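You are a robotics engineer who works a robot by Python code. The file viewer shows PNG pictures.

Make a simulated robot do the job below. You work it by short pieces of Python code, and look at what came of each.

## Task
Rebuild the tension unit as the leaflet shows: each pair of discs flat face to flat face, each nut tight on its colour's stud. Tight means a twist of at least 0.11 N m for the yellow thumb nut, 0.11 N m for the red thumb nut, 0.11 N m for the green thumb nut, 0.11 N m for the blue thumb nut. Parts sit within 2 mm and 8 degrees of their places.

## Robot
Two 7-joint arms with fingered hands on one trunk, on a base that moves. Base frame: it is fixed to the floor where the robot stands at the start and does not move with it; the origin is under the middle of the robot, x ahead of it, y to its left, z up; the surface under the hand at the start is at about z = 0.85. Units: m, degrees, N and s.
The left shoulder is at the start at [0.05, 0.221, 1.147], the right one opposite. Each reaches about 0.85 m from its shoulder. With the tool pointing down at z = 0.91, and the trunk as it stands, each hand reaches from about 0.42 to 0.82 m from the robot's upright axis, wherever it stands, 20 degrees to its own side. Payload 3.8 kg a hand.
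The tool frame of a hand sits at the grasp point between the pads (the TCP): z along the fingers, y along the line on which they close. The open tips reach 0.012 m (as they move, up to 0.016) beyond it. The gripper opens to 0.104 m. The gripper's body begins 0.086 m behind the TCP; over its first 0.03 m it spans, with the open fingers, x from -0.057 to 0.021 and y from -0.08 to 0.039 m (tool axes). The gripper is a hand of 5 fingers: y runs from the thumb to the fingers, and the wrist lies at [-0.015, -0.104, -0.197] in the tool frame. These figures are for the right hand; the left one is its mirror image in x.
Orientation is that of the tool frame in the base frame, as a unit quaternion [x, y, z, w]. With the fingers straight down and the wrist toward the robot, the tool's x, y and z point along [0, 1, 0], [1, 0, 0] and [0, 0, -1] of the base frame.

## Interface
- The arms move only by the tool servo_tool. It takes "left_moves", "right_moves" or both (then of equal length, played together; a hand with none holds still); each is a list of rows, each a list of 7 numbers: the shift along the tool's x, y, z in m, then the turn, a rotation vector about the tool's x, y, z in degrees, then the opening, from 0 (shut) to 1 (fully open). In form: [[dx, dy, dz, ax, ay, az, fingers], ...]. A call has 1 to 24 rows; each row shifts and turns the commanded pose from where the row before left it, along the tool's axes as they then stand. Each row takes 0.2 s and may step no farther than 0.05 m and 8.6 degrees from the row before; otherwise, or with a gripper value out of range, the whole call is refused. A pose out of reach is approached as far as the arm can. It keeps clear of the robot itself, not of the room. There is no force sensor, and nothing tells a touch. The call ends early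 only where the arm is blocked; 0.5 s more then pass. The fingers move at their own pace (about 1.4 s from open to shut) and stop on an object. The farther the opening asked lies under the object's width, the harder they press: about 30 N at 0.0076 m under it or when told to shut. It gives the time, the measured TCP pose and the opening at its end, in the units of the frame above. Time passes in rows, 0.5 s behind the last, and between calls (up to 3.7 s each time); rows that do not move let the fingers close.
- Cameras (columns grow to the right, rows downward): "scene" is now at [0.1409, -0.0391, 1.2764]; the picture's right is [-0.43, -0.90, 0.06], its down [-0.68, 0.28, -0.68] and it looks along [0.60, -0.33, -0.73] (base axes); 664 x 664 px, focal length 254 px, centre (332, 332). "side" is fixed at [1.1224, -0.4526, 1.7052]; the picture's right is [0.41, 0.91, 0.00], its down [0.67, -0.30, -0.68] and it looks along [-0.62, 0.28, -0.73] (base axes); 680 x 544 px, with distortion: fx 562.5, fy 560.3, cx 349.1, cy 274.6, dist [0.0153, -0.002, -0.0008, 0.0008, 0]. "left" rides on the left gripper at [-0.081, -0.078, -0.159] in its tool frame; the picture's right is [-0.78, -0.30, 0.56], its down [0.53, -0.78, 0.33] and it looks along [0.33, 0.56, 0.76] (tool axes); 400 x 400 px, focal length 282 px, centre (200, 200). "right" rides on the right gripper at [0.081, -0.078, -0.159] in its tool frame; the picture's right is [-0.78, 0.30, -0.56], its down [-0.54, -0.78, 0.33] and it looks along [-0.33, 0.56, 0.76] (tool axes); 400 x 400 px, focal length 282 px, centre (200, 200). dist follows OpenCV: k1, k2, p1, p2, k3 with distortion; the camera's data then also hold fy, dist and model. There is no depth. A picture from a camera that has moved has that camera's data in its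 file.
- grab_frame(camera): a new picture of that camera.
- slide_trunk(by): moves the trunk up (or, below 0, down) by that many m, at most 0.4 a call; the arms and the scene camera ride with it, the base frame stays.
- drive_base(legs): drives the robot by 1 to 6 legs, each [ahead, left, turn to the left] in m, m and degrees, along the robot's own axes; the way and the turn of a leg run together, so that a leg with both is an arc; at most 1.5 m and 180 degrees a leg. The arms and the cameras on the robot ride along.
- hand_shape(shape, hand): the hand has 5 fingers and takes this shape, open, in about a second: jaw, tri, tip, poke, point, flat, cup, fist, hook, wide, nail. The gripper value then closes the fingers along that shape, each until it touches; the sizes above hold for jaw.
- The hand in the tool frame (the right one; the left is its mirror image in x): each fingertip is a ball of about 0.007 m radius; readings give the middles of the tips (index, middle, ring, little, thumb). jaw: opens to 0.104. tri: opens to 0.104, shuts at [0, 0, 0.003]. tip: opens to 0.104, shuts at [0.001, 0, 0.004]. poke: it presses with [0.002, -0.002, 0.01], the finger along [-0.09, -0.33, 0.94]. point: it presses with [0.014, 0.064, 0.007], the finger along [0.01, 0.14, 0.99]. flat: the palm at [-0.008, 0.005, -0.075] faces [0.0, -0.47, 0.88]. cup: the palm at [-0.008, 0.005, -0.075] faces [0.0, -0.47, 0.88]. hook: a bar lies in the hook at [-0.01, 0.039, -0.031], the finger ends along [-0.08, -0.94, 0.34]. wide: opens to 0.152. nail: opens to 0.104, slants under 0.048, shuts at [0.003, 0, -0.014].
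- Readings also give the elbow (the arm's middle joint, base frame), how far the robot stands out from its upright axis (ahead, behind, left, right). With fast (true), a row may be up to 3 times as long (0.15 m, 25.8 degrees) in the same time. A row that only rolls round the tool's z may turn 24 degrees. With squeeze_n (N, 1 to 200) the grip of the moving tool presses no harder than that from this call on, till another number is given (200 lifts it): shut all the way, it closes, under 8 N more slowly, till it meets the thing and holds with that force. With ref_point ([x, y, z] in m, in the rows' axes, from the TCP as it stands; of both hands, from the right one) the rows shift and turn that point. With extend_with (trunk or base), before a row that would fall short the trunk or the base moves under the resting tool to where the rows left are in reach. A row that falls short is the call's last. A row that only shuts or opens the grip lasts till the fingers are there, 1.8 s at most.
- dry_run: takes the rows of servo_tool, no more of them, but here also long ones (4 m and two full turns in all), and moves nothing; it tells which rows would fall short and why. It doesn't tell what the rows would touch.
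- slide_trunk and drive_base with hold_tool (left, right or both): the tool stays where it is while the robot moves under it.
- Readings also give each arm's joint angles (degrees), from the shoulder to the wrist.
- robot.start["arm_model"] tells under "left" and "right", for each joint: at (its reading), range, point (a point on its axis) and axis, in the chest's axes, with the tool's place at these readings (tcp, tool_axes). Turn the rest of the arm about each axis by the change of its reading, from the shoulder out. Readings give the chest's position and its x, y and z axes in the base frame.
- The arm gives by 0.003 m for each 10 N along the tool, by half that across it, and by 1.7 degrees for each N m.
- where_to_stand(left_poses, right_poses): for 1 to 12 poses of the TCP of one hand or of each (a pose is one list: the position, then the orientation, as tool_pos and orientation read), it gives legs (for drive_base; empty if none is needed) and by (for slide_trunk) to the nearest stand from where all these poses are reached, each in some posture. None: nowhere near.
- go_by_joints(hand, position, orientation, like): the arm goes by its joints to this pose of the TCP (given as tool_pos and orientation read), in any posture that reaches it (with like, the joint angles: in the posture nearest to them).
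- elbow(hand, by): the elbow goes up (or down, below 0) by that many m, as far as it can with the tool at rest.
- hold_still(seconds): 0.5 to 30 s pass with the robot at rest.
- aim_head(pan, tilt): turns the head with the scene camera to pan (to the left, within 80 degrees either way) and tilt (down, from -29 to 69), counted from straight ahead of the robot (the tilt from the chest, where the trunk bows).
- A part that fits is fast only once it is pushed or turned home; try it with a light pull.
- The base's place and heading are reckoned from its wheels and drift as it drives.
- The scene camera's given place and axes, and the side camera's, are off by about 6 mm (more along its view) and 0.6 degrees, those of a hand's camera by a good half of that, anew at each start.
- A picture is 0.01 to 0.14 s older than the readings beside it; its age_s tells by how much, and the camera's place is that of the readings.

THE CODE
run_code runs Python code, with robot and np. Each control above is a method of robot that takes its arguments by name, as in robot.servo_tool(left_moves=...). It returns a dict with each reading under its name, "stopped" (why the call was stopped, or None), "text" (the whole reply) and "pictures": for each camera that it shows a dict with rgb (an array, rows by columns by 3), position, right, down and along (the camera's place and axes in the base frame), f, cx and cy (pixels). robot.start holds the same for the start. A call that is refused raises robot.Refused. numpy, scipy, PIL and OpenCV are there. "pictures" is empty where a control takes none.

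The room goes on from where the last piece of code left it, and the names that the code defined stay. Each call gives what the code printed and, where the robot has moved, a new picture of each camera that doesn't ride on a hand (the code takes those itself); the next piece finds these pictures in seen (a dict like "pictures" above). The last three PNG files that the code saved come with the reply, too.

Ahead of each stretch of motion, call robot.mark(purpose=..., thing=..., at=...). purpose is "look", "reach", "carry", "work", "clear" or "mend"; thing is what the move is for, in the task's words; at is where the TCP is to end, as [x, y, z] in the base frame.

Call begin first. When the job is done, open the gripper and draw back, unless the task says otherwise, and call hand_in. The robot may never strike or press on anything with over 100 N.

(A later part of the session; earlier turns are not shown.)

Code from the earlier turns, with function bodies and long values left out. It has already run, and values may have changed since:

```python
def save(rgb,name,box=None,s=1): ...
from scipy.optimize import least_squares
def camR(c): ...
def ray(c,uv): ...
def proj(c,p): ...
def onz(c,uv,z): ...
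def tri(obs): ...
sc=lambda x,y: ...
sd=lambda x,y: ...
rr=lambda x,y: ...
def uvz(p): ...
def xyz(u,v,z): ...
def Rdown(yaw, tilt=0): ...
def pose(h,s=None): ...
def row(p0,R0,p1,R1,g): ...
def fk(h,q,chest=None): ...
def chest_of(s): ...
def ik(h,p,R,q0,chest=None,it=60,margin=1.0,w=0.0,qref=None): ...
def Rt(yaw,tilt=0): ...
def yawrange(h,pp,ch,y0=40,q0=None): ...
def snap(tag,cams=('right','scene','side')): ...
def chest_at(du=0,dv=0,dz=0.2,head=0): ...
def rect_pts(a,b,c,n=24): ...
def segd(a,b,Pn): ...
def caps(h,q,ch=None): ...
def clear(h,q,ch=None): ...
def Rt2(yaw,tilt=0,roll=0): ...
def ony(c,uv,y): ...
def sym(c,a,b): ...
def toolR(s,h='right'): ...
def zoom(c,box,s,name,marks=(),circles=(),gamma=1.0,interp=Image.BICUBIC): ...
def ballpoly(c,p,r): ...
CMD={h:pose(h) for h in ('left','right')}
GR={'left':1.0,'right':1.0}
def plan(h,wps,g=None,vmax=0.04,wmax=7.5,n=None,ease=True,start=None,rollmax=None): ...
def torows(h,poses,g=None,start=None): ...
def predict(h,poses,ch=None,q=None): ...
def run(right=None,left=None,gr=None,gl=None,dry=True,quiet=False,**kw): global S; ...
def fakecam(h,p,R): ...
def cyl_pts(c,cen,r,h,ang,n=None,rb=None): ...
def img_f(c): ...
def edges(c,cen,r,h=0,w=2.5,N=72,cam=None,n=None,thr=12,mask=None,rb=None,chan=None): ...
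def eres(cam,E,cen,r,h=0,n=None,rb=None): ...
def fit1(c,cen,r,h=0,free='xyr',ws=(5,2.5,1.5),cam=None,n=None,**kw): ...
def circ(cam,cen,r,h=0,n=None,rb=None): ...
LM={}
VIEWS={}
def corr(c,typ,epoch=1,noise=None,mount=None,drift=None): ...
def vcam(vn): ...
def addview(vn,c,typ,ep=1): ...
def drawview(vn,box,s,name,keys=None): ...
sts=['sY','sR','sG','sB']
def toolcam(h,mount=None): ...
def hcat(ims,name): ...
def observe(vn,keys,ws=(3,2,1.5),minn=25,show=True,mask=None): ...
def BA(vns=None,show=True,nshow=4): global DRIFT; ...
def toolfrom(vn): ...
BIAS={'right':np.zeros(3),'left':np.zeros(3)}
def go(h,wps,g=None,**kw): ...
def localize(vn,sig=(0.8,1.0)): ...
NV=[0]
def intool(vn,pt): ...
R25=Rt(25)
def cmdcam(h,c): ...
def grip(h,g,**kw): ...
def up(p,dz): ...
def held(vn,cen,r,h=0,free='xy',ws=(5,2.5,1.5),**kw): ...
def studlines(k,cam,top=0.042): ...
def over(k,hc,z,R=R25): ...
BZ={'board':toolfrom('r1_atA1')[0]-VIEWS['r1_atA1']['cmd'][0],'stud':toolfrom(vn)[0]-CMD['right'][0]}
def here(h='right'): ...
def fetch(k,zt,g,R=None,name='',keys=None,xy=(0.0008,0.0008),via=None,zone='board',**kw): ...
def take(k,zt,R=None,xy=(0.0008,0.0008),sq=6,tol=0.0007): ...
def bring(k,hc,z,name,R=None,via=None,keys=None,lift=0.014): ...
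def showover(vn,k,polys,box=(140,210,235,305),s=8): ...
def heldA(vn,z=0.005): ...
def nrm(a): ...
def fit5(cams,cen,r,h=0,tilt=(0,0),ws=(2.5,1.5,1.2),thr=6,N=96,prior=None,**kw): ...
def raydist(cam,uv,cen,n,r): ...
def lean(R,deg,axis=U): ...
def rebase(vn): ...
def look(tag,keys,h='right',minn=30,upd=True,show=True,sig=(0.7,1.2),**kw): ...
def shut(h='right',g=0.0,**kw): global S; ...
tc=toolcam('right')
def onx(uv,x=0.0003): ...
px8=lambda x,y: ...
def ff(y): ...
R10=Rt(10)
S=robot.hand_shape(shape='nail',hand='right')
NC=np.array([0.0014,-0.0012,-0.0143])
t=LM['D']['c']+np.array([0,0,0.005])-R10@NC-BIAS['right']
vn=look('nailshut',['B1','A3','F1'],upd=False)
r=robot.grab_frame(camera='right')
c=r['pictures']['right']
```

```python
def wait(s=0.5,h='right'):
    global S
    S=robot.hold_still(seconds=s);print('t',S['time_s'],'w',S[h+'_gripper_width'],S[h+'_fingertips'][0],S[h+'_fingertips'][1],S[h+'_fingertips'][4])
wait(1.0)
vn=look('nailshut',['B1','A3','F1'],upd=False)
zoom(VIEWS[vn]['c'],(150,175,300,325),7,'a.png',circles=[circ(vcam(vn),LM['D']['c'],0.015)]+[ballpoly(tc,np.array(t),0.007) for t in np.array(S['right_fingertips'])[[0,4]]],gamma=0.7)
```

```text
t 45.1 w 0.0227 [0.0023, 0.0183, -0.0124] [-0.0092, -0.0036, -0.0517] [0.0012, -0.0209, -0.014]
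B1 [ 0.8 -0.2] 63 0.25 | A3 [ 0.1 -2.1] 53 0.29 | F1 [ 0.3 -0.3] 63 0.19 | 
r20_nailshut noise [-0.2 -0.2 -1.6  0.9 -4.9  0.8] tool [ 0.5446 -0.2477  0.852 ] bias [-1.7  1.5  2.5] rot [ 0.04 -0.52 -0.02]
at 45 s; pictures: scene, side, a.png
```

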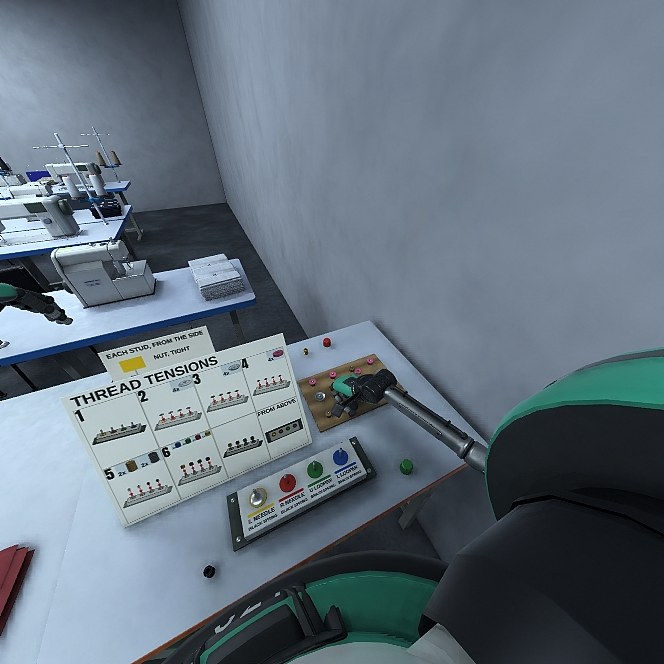

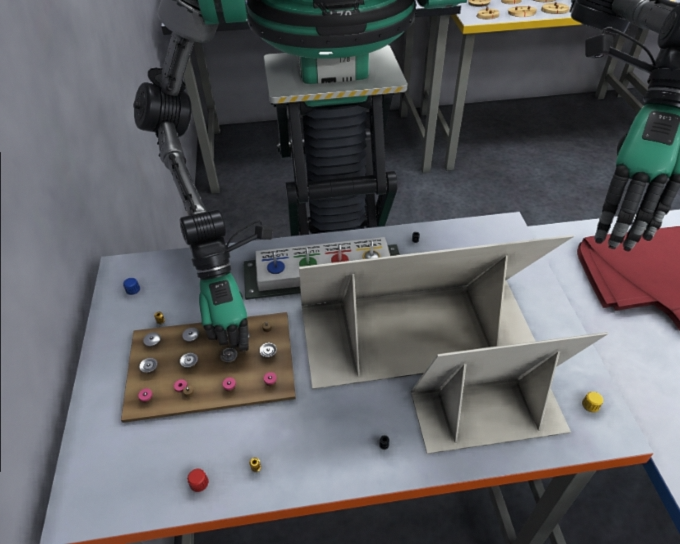

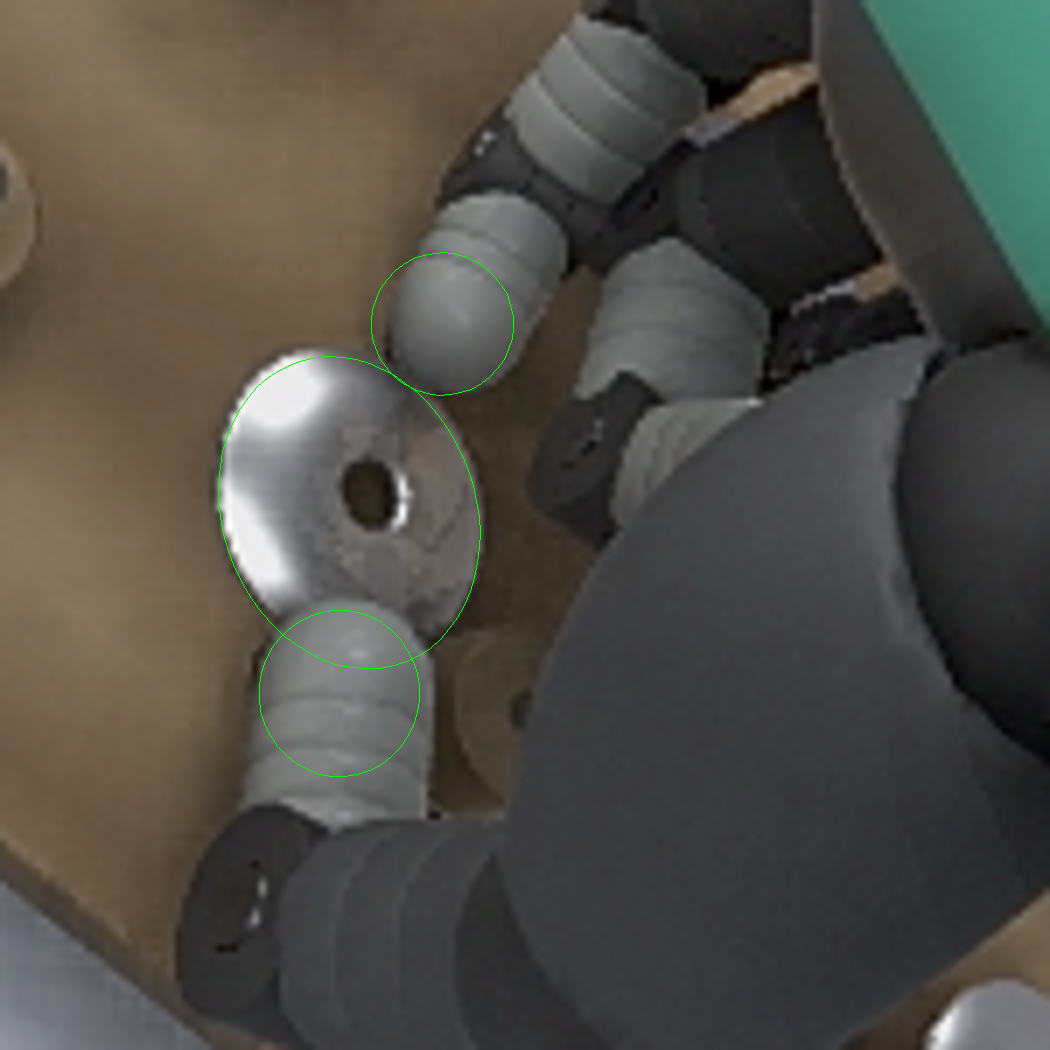

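```python
p0=here()
run([(up(p0,z),R10) for z in (0.005,0.012,0.02,0.028)],dry=False)
print(S['right_fingertips'])
vn=look('naillift',['B1','A3','A4','F1'],upd=False)
zoom(VIEWS[vn]['c'],(150,175,300,325),7,'a.png',circles=[ballpoly(tc,np.array(t),0.007) for t in np.array(S['right_fingertips'])[[0,4]]],gamma=0.7)
```

```text
right t 46.4 uvz [ 0.5453 -0.2476  0.8771] err mm [-1.1  1.6 -0.4] deg [ 0.06 -0.41 -0.05] w 0.0232 q [-1.8, 31.1, -14.0, 100.1, 23.7, -52.8, 9.5]
[[0.0019, 0.0191, -0.0132], [-0.0096, -0.0032, -0.0535], [-0.0245, -0.0062, -0.0616], [-0.037, -0.0059, -0.0676], [0.0018, -0.0212, -0.0151]]
B1 [ 0.  -0.3] 71 0.21 | A3 [ 0.2 -0.4] 47 0.14 | A4 [ 0.2 -0. ] 43 0.19 | F1 [-0.6 -0.4] 56 0.15 | 
r21_naillift noise [-0.6  0.5  0.1 -0.2 -2.7  0.2] tool [ 0.545  -0.2472  0.8774] bias [-1.4  2.  -0.1] rot [ 0.02 -0.36 -0.01]
at 46 s; pictures: scene, side, a.png
```

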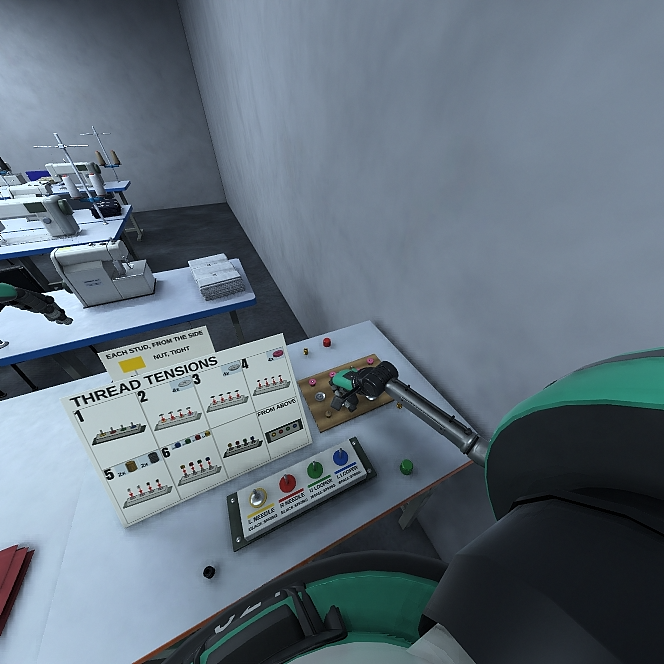

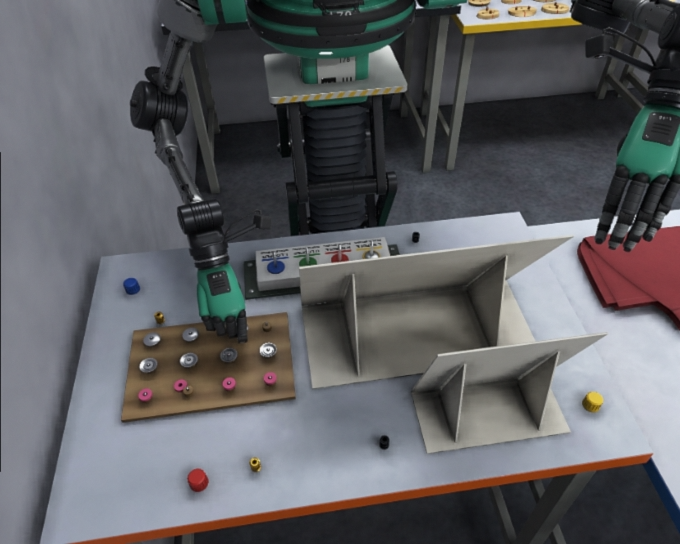

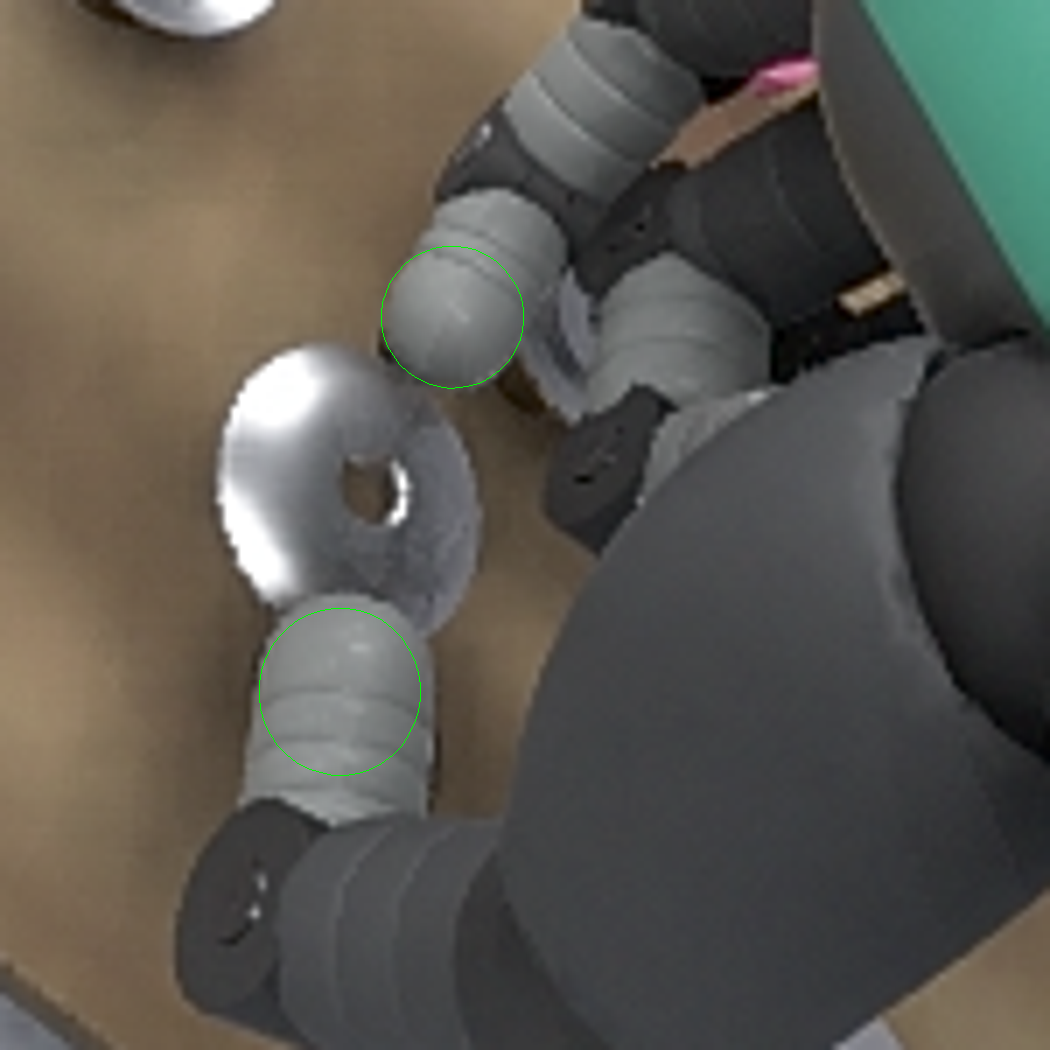

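```python
FL=np.diag([1.,-1,-1])
def flipcam(h='right'):
    tc=toolcam(h);cam=dict(tc);cam.update(position=FL@tc['position'],right=FL@tc['right'],down=FL@tc['down'],along=FL@tc['along']);return cam
def held2(vn,c0,r=0.015,dome=0.0038,rh=0.004,zs=0.0008,ws=(3,2,1.5,1.2),h=0,chan=None,thr=5):
    """rim and hole fitted together, with tilt; in tool axes"""
    v=VIEWS[vn];cam=flipcam(v['typ']);x=np.r_[FL@np.array(c0)*1e3,0,0];z0=x[2]
    nn=lambda y:np.r_[y[3:5]/15,1]/np.linalg.norm(np.r_[y[3:5]/15,1])
    for w in ws:
        n=nn(x);E=edges(v['c'],x[:3]*1e-3,r,h,w,N=120,cam=cam,n=n,thr=thr,chan=chan);Eh=edges(v['c'],x[:3]*1e-3+dome*n,rh,0,min(w,1.5),N=36,cam=cam,n=n,thr=thr,chan=chan)
        def f(y):
            n=nn(y);return np.r_[eres(cam,E,y[:3]*1e-3,r,h,n),eres(cam,Eh,y[:3]*1e-3+dome*n,rh,0,n)*0.7]
        def g(y):
            e=f(y);sc=0.2*w;return np.r_[np.sign(e)*sc*np.sqrt(np.log1p((e/sc)**2))/0.5,(y[2]-z0)/(zs*1e3),y[3:5]/3.0]
        x=least_squares(g,x).x
    n=nn(x);c=x[:3]*1e-3;e=f(x)
    o=dict(c=FL@c,n=FL@n,hole=FL@(c+dome*n),polys=[circ(cam,c,r,h,n),circ(cam,c+dome*n,rh,0,n)],inl=(int((np.abs(e[:len(E)])<0.6).sum()),int((np.abs(e[len(E):])<0.5).sum())))
    print('held c',o['c'],'hole',o['hole'],'tilt',np.degrees(np.arccos(n[2])).round(1),(FL@n)[:2],o['inl']);return o
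o=held2(vn,[0.002,-0.001,-0.008])
zoom(VIEWS[vn]['c'],(170,210,240,280),12,'b.png',circles=o['polys'],gamma=0.7)
BZ['stud']=xyz(-0.002,0.0005,0.0)
vn=bring('sR',o['hole'],0.930,'second lower disc onto the red stud',keys=['sY','sR','sG','sB'],lift=0.012,via=[(xyz(0.49,-0.20,0.945),Rt(18)),(xyz(0.43,-0.135,0.957),R25)])
o=held2(vn,o['c']);showover(vn,'sR',o['polys'],box=(145,205,240,300))
```

```text
held c [ 0.0026 -0.0002 -0.0072] hole [ 0.0026 -0.     -0.011 ] tilt 2.2 [0.006  0.0377] (90, 32)
14 [-12.  22. -35. 126.   0. -68.  18.] 0.0001 (np.float64(0.051), 'fing')
right t 49.6 uvz [ 0.4081 -0.0408  0.9308] err mm [0.1 1.1 0.8] deg [-0.07 -0.09  0.12] w 0.0232 q [-11.3, 22.2, -35.2, 126.1, -0.2, -68.0, 18.4]
sY [0.4 0.4] 63 0.29 | sR [0.3 0.6] 64 0.2 | sB [0.5 0.7] 42 0.21 | 
r22_oversR noise [-0.5 -0.4  0.1  0.2  0.3  0.3] tool [ 0.4077 -0.0414  0.9308] bias [-0.3  0.6  0.8] rot [-0.02 -0.03  0.07]
stud in tool [ 0.0033 -0.0017  0.0413]
held c [ 0.0025 -0.0006 -0.007 ] hole [ 0.0025 -0.0011 -0.0107] tilt 7.6 [-0.005  -0.1317] (63, 35)
at 50 s; pictures: scene, side, b.png, a.png
```

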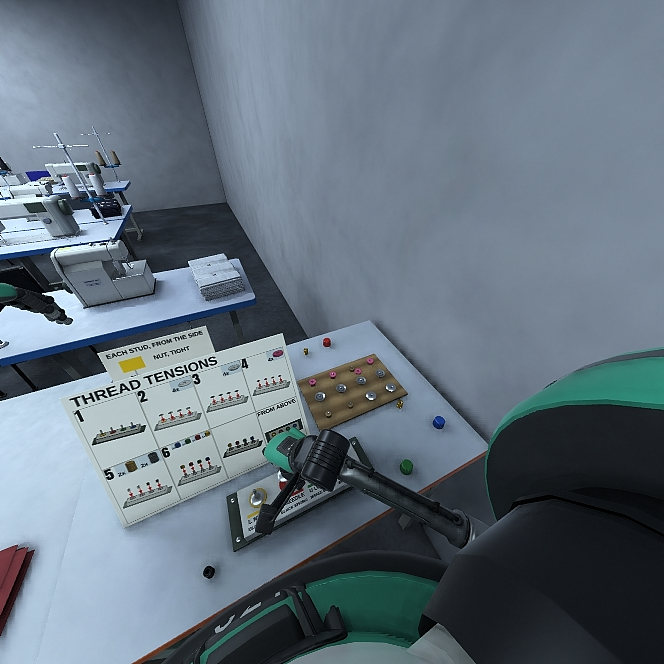

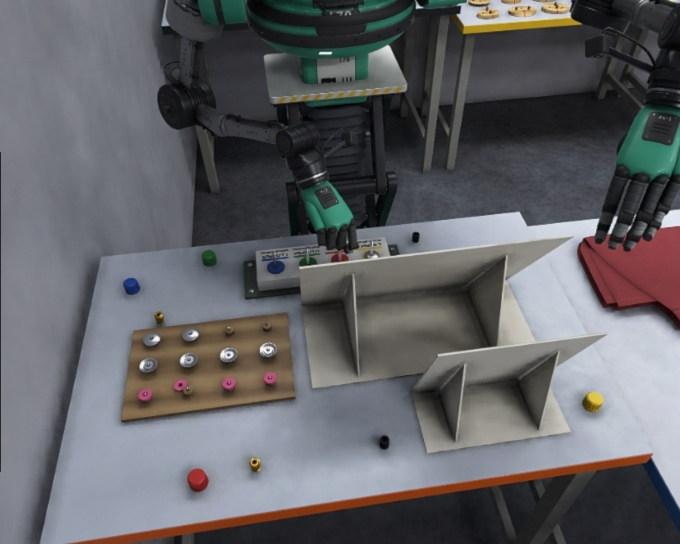

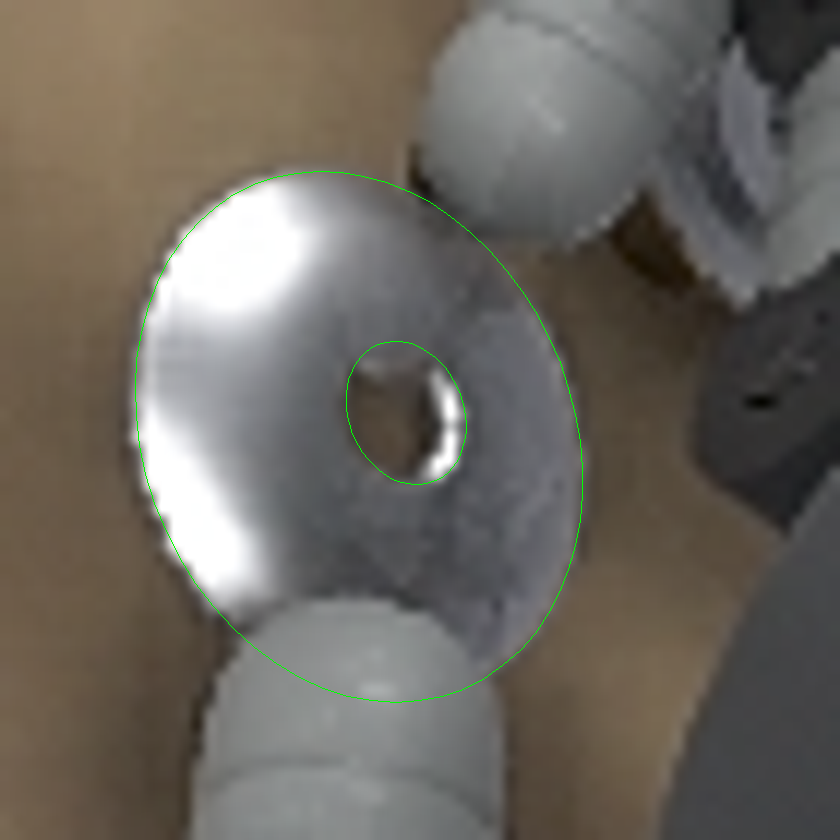

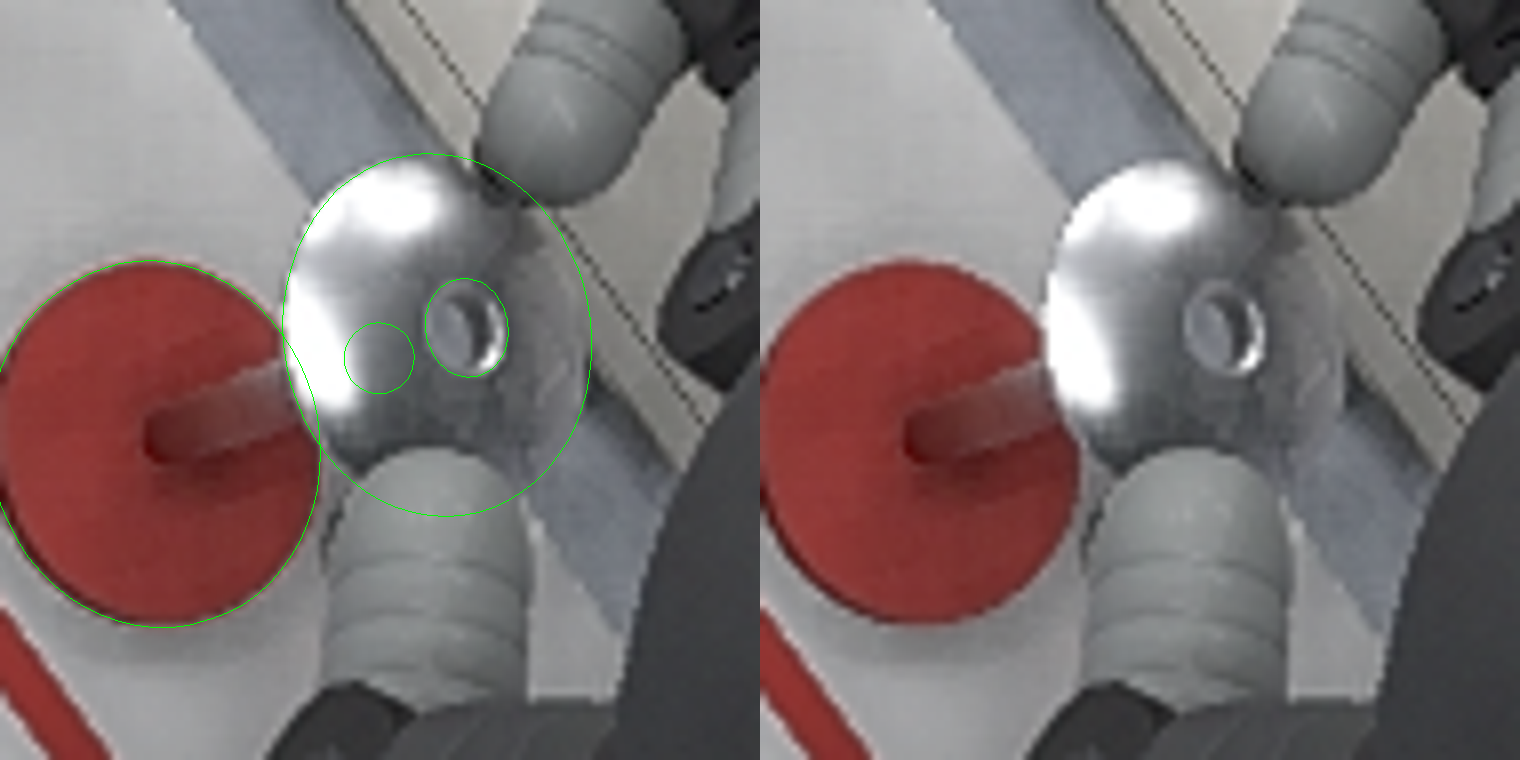

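```python
def insert(k,hc,zs,R=None):
    R=R25 if R is None else R
    run([(over(k,hc,z,R)-BIAS['right'],R) for z in zs],dry=False)
    vn=look('in'+k,[x for x in sts if x!=k],upd=False,show=False)
    print('stud in tool',intool(vn,LM[k]['c']))
    cam=vcam(vn);im=zoom(VIEWS[vn]['c'],(150,200,270,300),7,None,circles=[ballpoly(cam,LM[k]['c']+[0,0,0.04],0.003)],gamma=0.7)
    return vn,im
vn,im=insert('sR',np.array([0.0026,-0.0006,-0.011]),(0.928,0.924,0.920,0.915,0.908));im.save('a.png')
```

```text
right t 51.0 uvz [ 0.4065 -0.041   0.9069] err mm [-0.2  0.8 -0.3] deg [-0.07 -0.09  0.12] w 0.023 q [-12.4, 22.3, -35.6, 122.8, -1.3, -63.8, 18.9]
stud in tool [ 0.0026 -0.0002  0.0184]
at 51 s; pictures: scene, side, a.png
```

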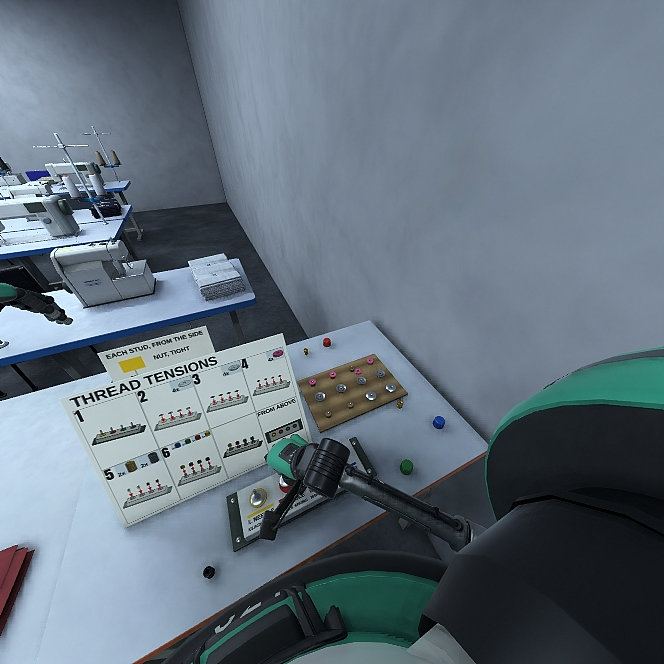

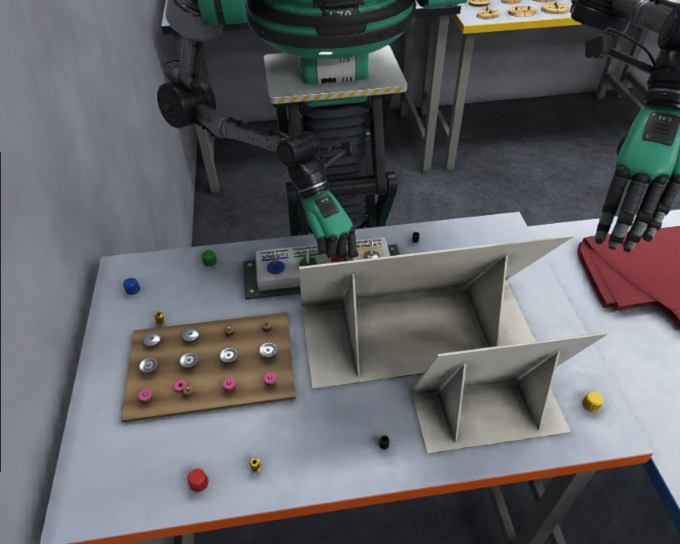

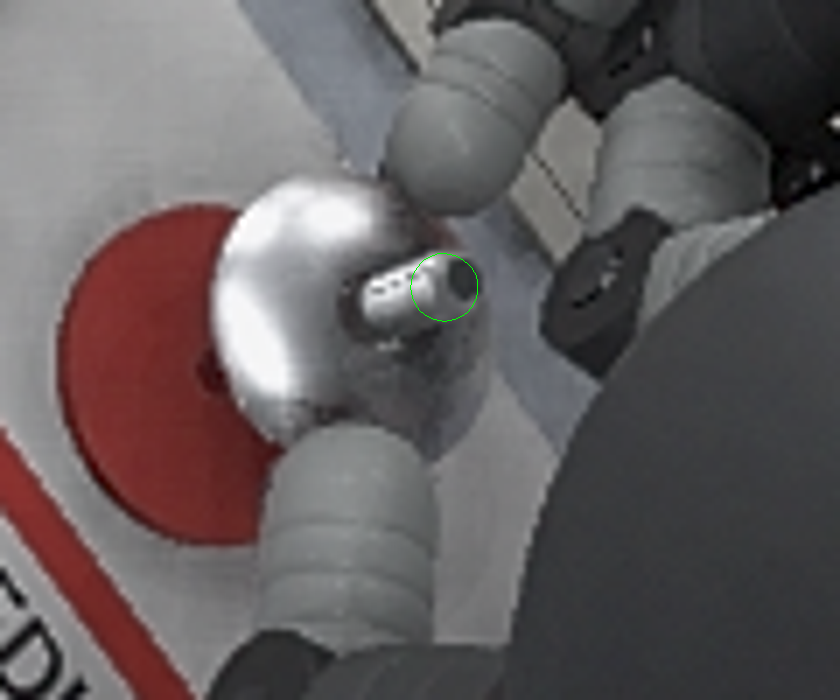

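```python
def release(k,dz=0.01,g=0.39,name=''):
    R=CMD['right'][1];p0=here()
    if dz>0: run([(up(p0,-dz*0.6),R),(up(p0,-dz),R)],dry=False,quiet=True)
    robot.mark(purpose='clear',thing=name,at=[float(x) for x in np.round(np.r_[p0[:2],0.95],3)])
    shut(g=g)
    vn=look('rel'+k,[x for x in sts if x!=k],upd=False,show=False)
    return vn,zoom(VIEWS[vn]['c'],(150,200,270,300),7,None,gamma=0.7)
vn,im=release('sR',0.008,name='second lower disc');im.save('a.png')
```

```text
t 53.2 w 0.0408 [0.0007, 0.0275, -0.0124] [-0.0089, -0.004, -0.0466] [0.0015, -0.0291, -0.0146] None
at 53 s; pictures: scene, side, a.png
```

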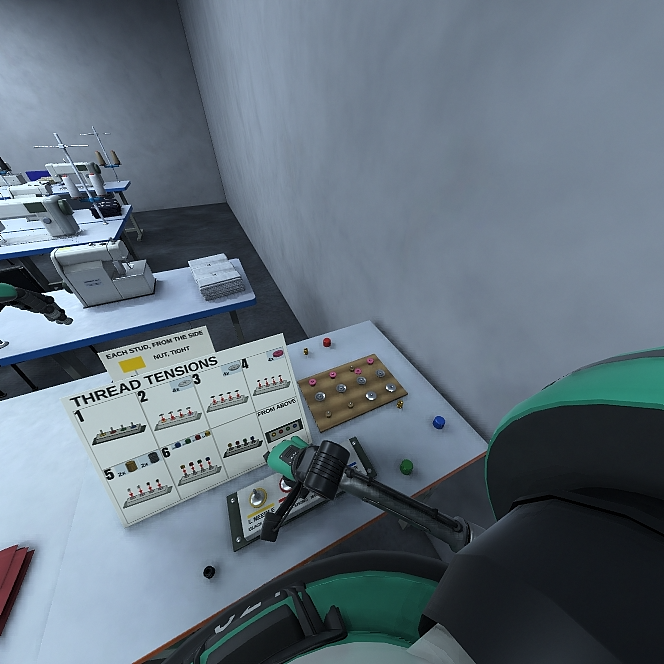

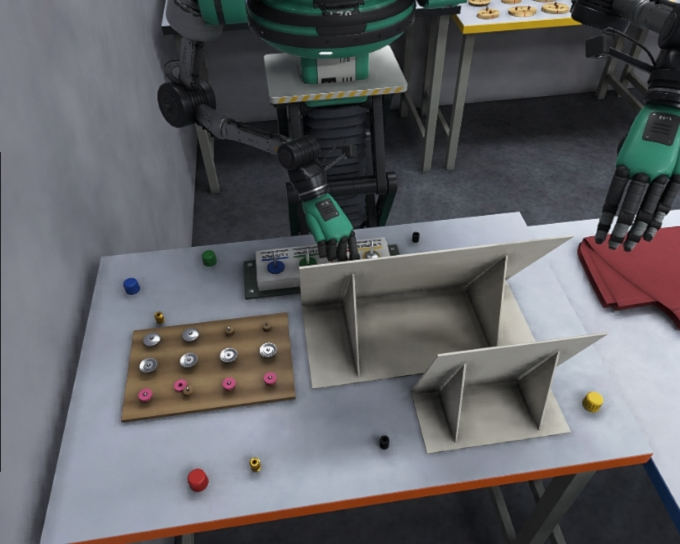

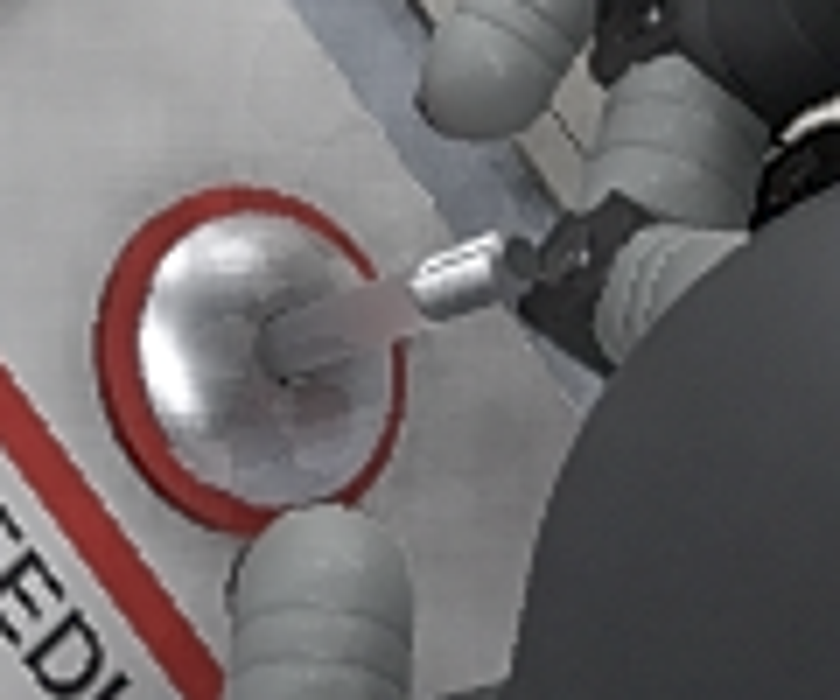

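```python
BZ['board']=xyz(-0.002,0.0017,0.0)
NXY=(0.002,-0.001)
def fetch(k,zt,g,R=None,name='',keys=None,xy=NXY,via=None,zone='board',zup=0.94,**kw):
    R=R25 if R is None else R
    tgt=LM[k]['c']-R@np.array([xy[0],xy[1],zt])
    robot.mark(purpose='reach',thing=name,at=[float(x) for x in np.round(tgt,3)])
    p0=here();R0=CMD['right'][1];t=tgt-BZ[zone];a=uvz(p0);b=uvz(t)
    wps=[(np.r_[p0[:2],zup],R0)]
    if via is not None: wps+=via
    else:
        if a[1]>-0.13: wps.append((xyz(0.435,min(-0.135,a[1]-0.05),zup+0.014),R))
        wps.append((xyz(0.49 if b[0]<0.56 else 0.52,min(-0.19,0.6*b[1]+0.4*min(a[1],-0.15)),zup-0.003),R))
    wps+=[(up(t,0.03),R)]
    ps=plan('right',wps,vmax=0.038)+[(up(t,0.014),R),(up(t,0.004),R),(t,R)]
    q,e,cl=predict('right',ps);print(len(ps),q,e,cl);assert cl[0]>0.008
    BIAS['right']=BZ[zone].copy()
    run(ps,gr=g,**kw)
    vn=look('at'+k,keys or [k]);BZ[zone]=BIAS['right'].copy()
    print('part in tool',intool(vn,LM[k]['c']),S['right_fingertips'][0],S['right_fingertips'][4])
    return vn,drawview(vn,(150,185,280,315),6,None,[k])
def take(k,zt,R=None,xy=NXY,sq=5,tol=0.0008,nw=5):
    global S
    R=R25 if R is None else R
    t=LM[k]['c']-R@np.array([xy[0],xy[1],zt])-BIAS['right']
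    rows=[]
    if np.linalg.norm(t-here())>tol:
        print('settle',uvz(t-here())*1e3);rows=torows('right',[(t,R)]);CMD['right']=(t,R)
    rows+=[[0,0,0,0,0,0,0.0]]*nw
    S=robot.servo_tool(right_moves=rows,squeeze_n=sq);GR['right']=0.0
    print('t',S['time_s'],'w',S['right_gripper_width'],S['right_fingertips'][0],S['right_fingertips'][4],S['stopped'])
    vn=look('shut'+k,[],upd=False,show=False) if False else None
    c=robot.grab_frame(camera='right')['pictures']['right']
    return zoom(c,(150,185,280,315),6,None,gamma=0.8)
vn,i1=fetch('A3',-0.0092,0.39,name='third lower disc',keys=['A3','A4','B2','B3','B1'])
i1.save('a.png')
```

```text
15 [ -1.  45. -13.  88.  59. -43. -25.] 0.0 (np.float64(0.039), 'fing')
right t 56.6 uvz [ 0.5358 -0.3396  0.8606] err mm [-0.7  0.9  1.4] deg [-0.07 -0.09  0.12] w 0.0408 q [-1.4, 44.2, -12.1, 87.9, 58.8, -43.8, -25.1]
A3 [ 0.6 -0.2] 55 0.33 | A4 [ 0.7 -0.6] 34 0.22 | B2 [1.1 0.2] 60 0.32 | B1 [1.4 0.8] 55 0.36 | 
r25_atA3 noise [ 0.   0.1 -0.7 -0.2  1.4 -0.1] tool [ 0.5356 -0.3396  0.8598] bias [-0.9  0.9  0.6] rot [-0.05  0.03  0.05]
part in tool [ 0.0032 -0.0016 -0.0086] [0.0007, 0.0275, -0.0124] [0.0015, -0.0291, -0.0146]
at 57 s; pictures: scene, side, a.png
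```

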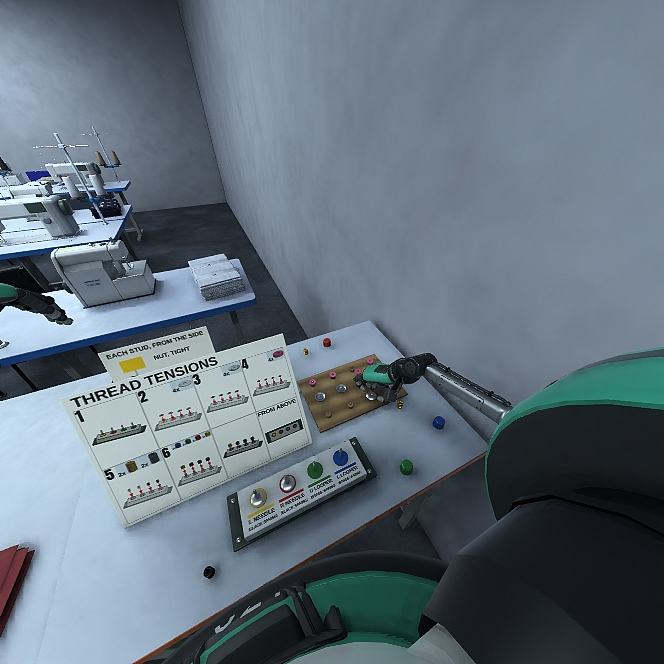

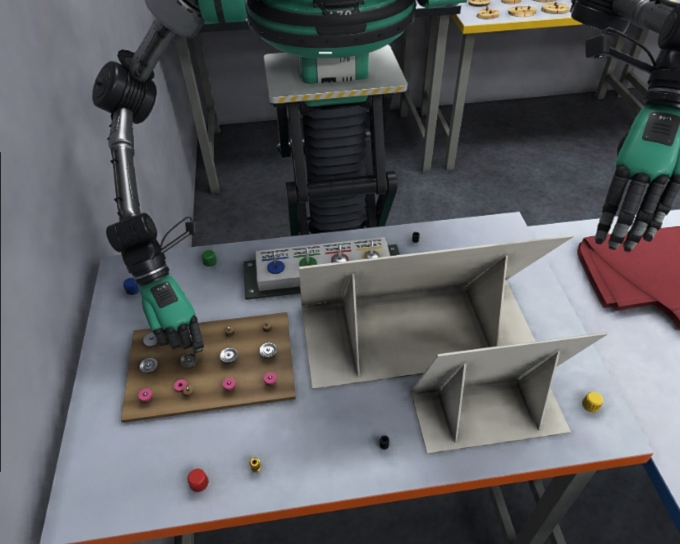

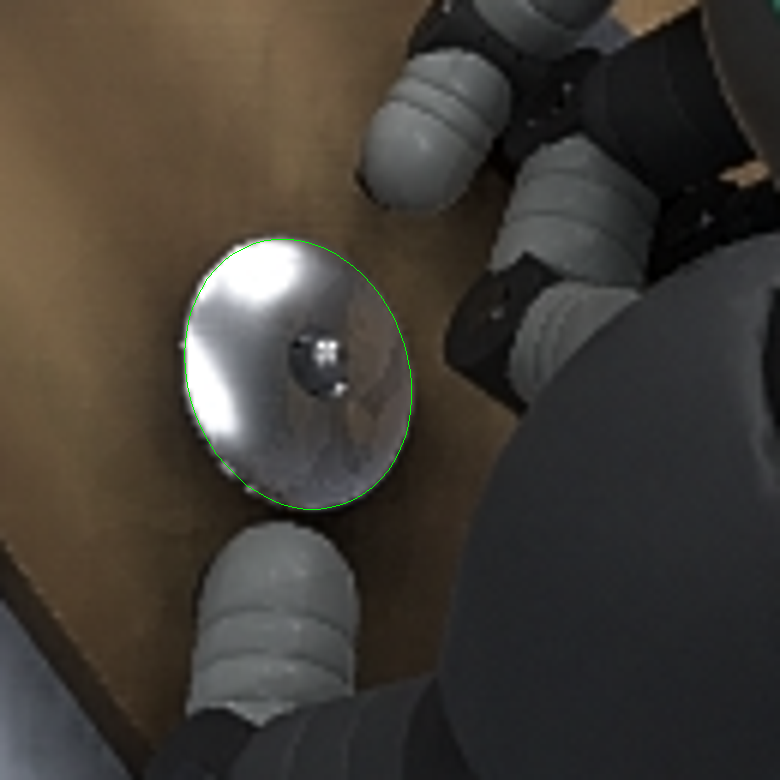

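```python
i2=take('A3',-0.009);hcat([i1,i2],'a.png')
```

```text
settle [-1.086   0.8409 -0.3695]
t 58.7 w 0.0201 [0.003, 0.0165, -0.0137] [0.0018, -0.0187, -0.0149] None
at 59 s; pictures: scene, side, a.png
```

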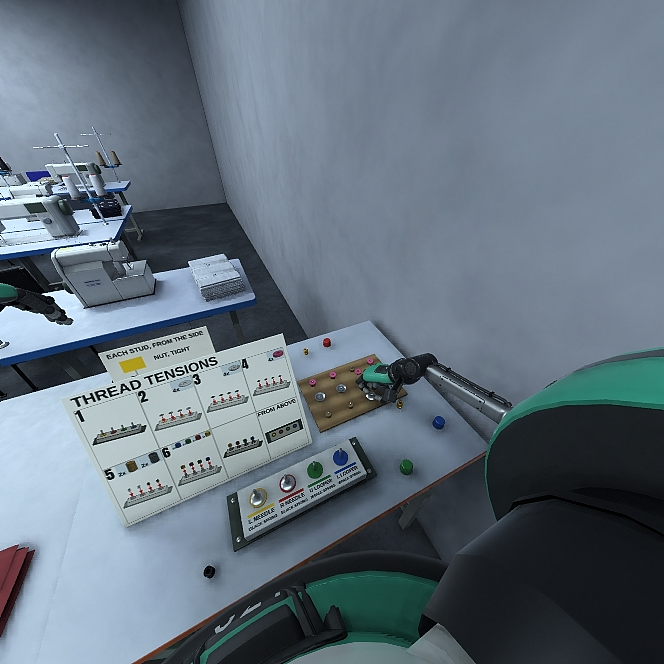

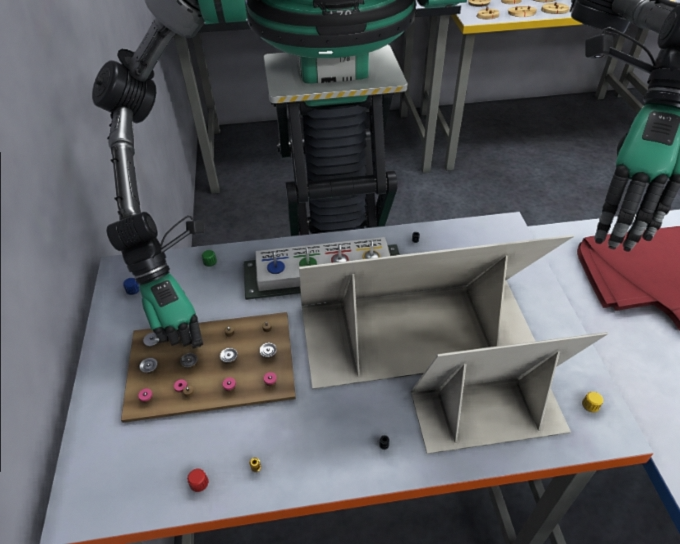

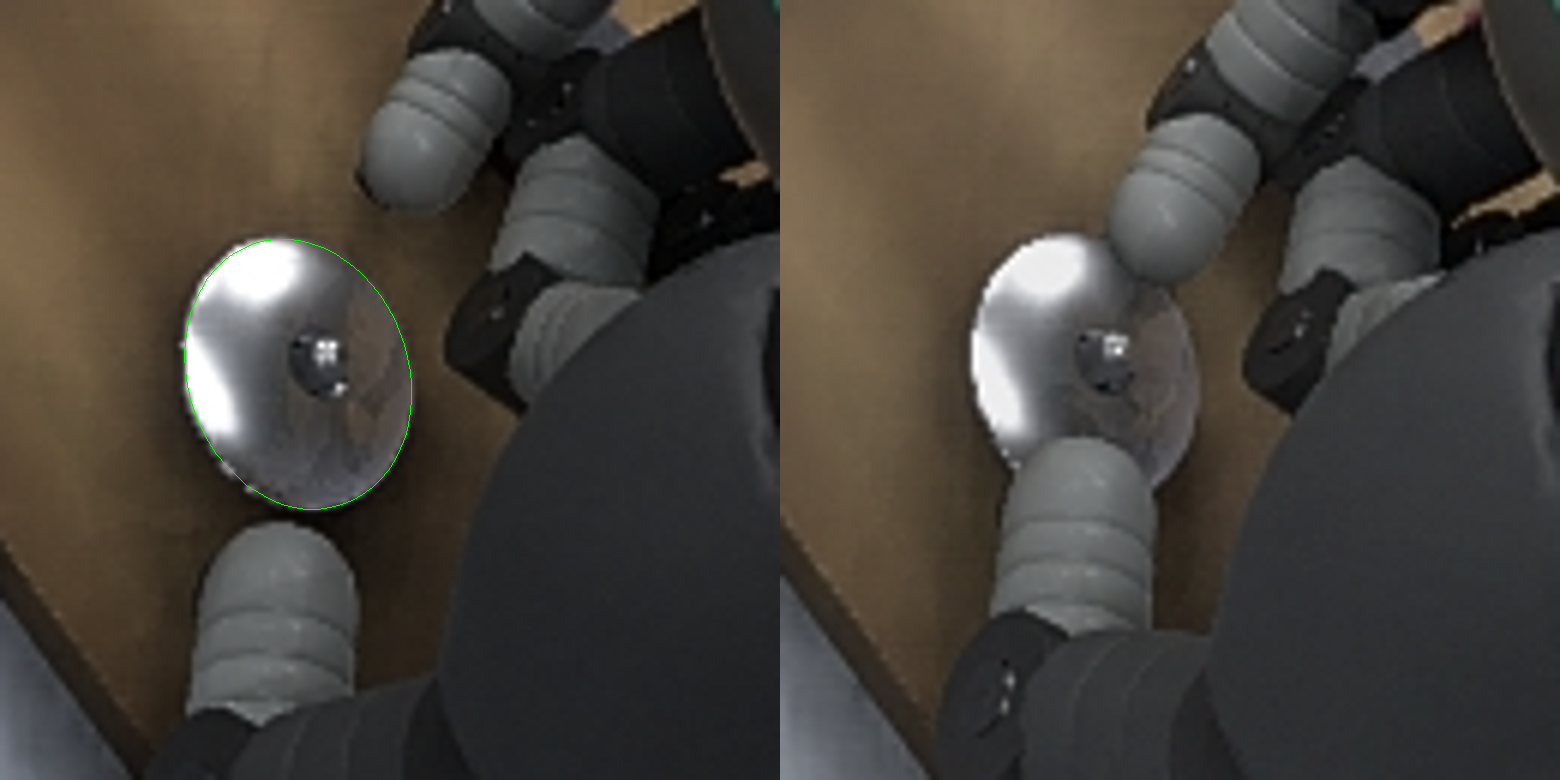

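```python
def liftcheck(c0,zs=(0.004,0.011,0.02,0.03),**kw):
    p0=here();R=CMD['right'][1]
    run([(up(p0,z),R) for z in zs],dry=False)
    vn=look('lift',[],upd=False,show=False) if False else None
    c=robot.grab_frame(camera='right')['pictures']['right'];NV[0]+=1;vn=f'r{NV[0]}_lift';addview(vn,c,'right');VIEWS[vn]['S']=S;VIEWS[vn]['cmd']=CMD['right'];rebase(vn)
    o=held2(vn,c0,**kw)
    return o,zoom(c,(160,195,260,295),8,None,circles=o['polys'],gamma=0.7)
robot.mark(purpose='carry',thing='third lower disc onto the green stud',at=[float(x) for x in np.round(np.r_[LM['sG']['c'][:2],0.9],3)])
o,im=liftcheck([0.0025,-0.001,-0.008]);im.save('a.png');print(S['right_fingertips'])
```

```text
right t 59.9 uvz [ 0.5344 -0.3389  0.8898] err mm [-1.   0.7  1. ] deg [-0.07 -0.09  0.12] w 0.0192 q [-3.2, 47.0, -9.8, 93.6, 58.3, -46.5, -21.0]
held c [ 0.0024 -0.0008 -0.0082] hole [ 0.0024 -0.0009 -0.012 ] tilt 1.6 [-0.0044 -0.027 ] (85, 30)
[[0.003, 0.0165, -0.0137], [-0.0093, -0.0029, -0.0571], [-0.0247, -0.0063, -0.0636], [-0.0372, -0.0055, -0.0687], [0.0019, -0.0184, -0.0136]]
at 60 s; pictures: scene, side, a.png
```

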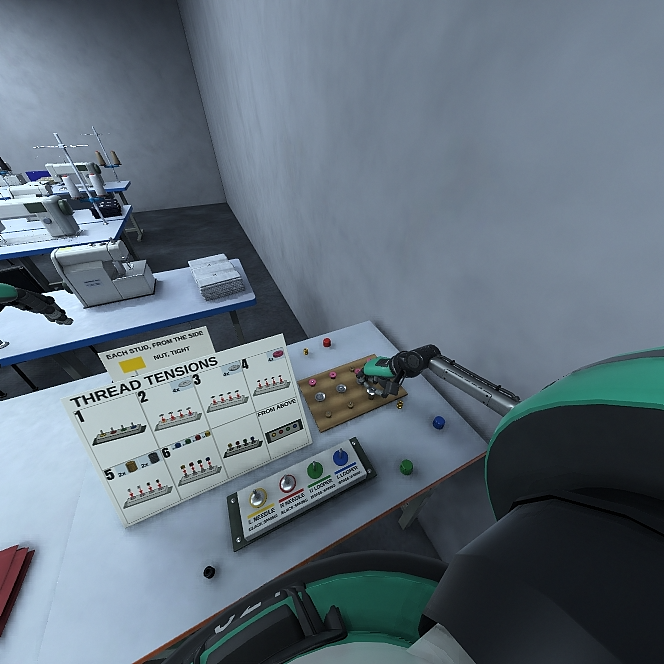

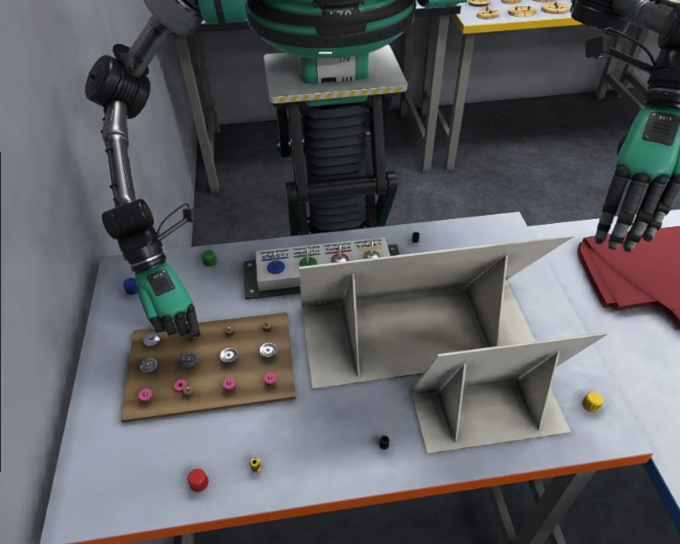

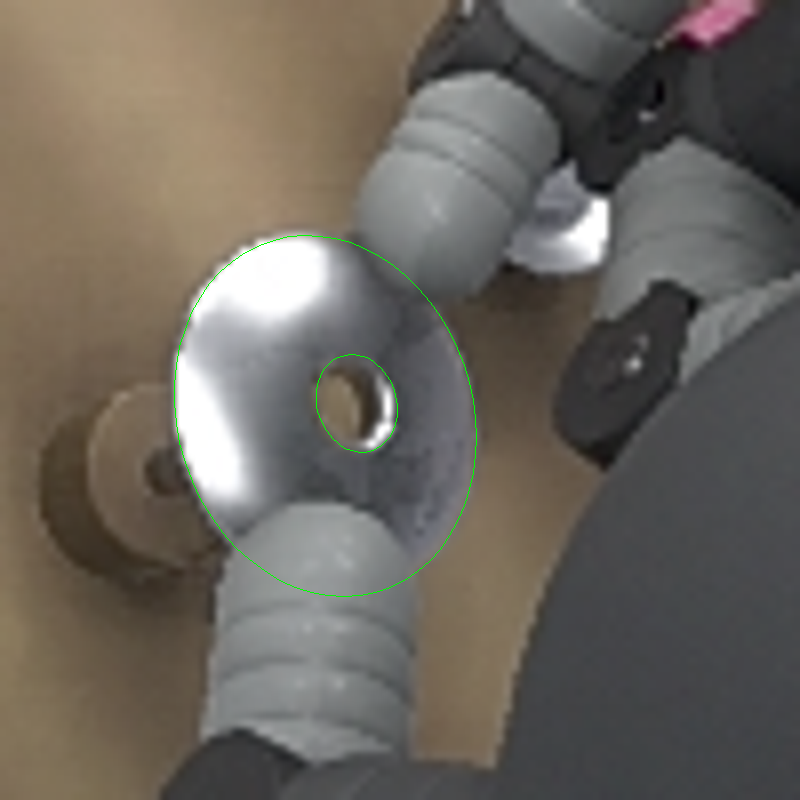

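```python
def bring(k,hc,z,name,R=None,via=None,keys=None,lift=(),zc=0.024):
    R=R25 if R is None else R
    tgt=over(k,hc,z,R);robot.mark(purpose='carry',thing=name,at=[float(x) for x in np.round(np.r_[tgt[:2],z-0.03],3)])
    p0=here();R0=CMD['right'][1];t=tgt-BZ['stud'];a=uvz(p0);b=uvz(t)
    ps=[(up(p0,d),R0) for d in lift];wps=[]
    if via is not None: wps+=via
    else:
        wps.append((xyz(0.49 if a[0]<0.56 else 0.52,min(-0.19,0.6*a[1]+0.4*min(b[1],-0.15)),z+0.008),R))
        if b[1]>-0.09: wps.append((xyz(0.43,-0.135,z+zc),R))
    wps+=[(up(t,0.018),R)]
    ps+=plan('right',wps,start=ps[-1] if ps else None,vmax=0.036)+[(up(t,0.006),R),(t,R)]
    q,e,cl=predict('right',ps);print(len(ps),q,e,cl);assert cl[0]>0.008
    BIAS['right']=BZ['stud'].copy()
    run(ps)
    vn=look('over'+k,keys or sts,sig=(0.7,1.0));BZ['stud']=BIAS['right'].copy()
    print('stud in tool',intool(vn,LM[k]['c']))
    return vn
def holeonly(vn,o,rh=0.004,**kw):
    f=held(vn,o['hole'],rh,ws=(2,1.5,1.2),thr=5,**kw);print('hole',f['c'],f['n'],'was',o['hole']);return f
vn=bring('sG',o['hole'],0.929,'third lower disc onto the green stud')
f=holeonly(vn,o);showover(vn,'sG',[f['poly'],o['polys'][0]],box=(145,205,240,300))
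```

```text
11 [-17.  32. -26. 129.  10. -62.  15.] 0.0001 (np.float64(0.07), 'fing')
right t 62.5 uvz [ 0.4052 -0.103   0.929 ] err mm [-1.3  3.2  0.8] deg [-0.07 -0.09  0.12] w 0.0191 q [-17.2, 31.4, -25.8, 129.9, 9.2, -62.8, 15.8]
sY [-0.8  1. ] 61 0.27 | sR [-0.9  1.5] 68 0.18 | sG [-0.9  1.6] 64 0.17 | 
r27_oversG noise [ 0.  -1.4  0.8 -0.8  0.1  0.8] tool [ 0.4056 -0.1045  0.9298] bias [-0.8  1.8  1.7] rot [-0.09 -0.04  0.11]
stud in tool [ 0.0011 -0.0009  0.0403]
hole [ 0.0027 -0.001  -0.012 ] 65 was [ 0.0024 -0.0009 -0.012 ]
at 63 s; pictures: scene, side, a.png
```

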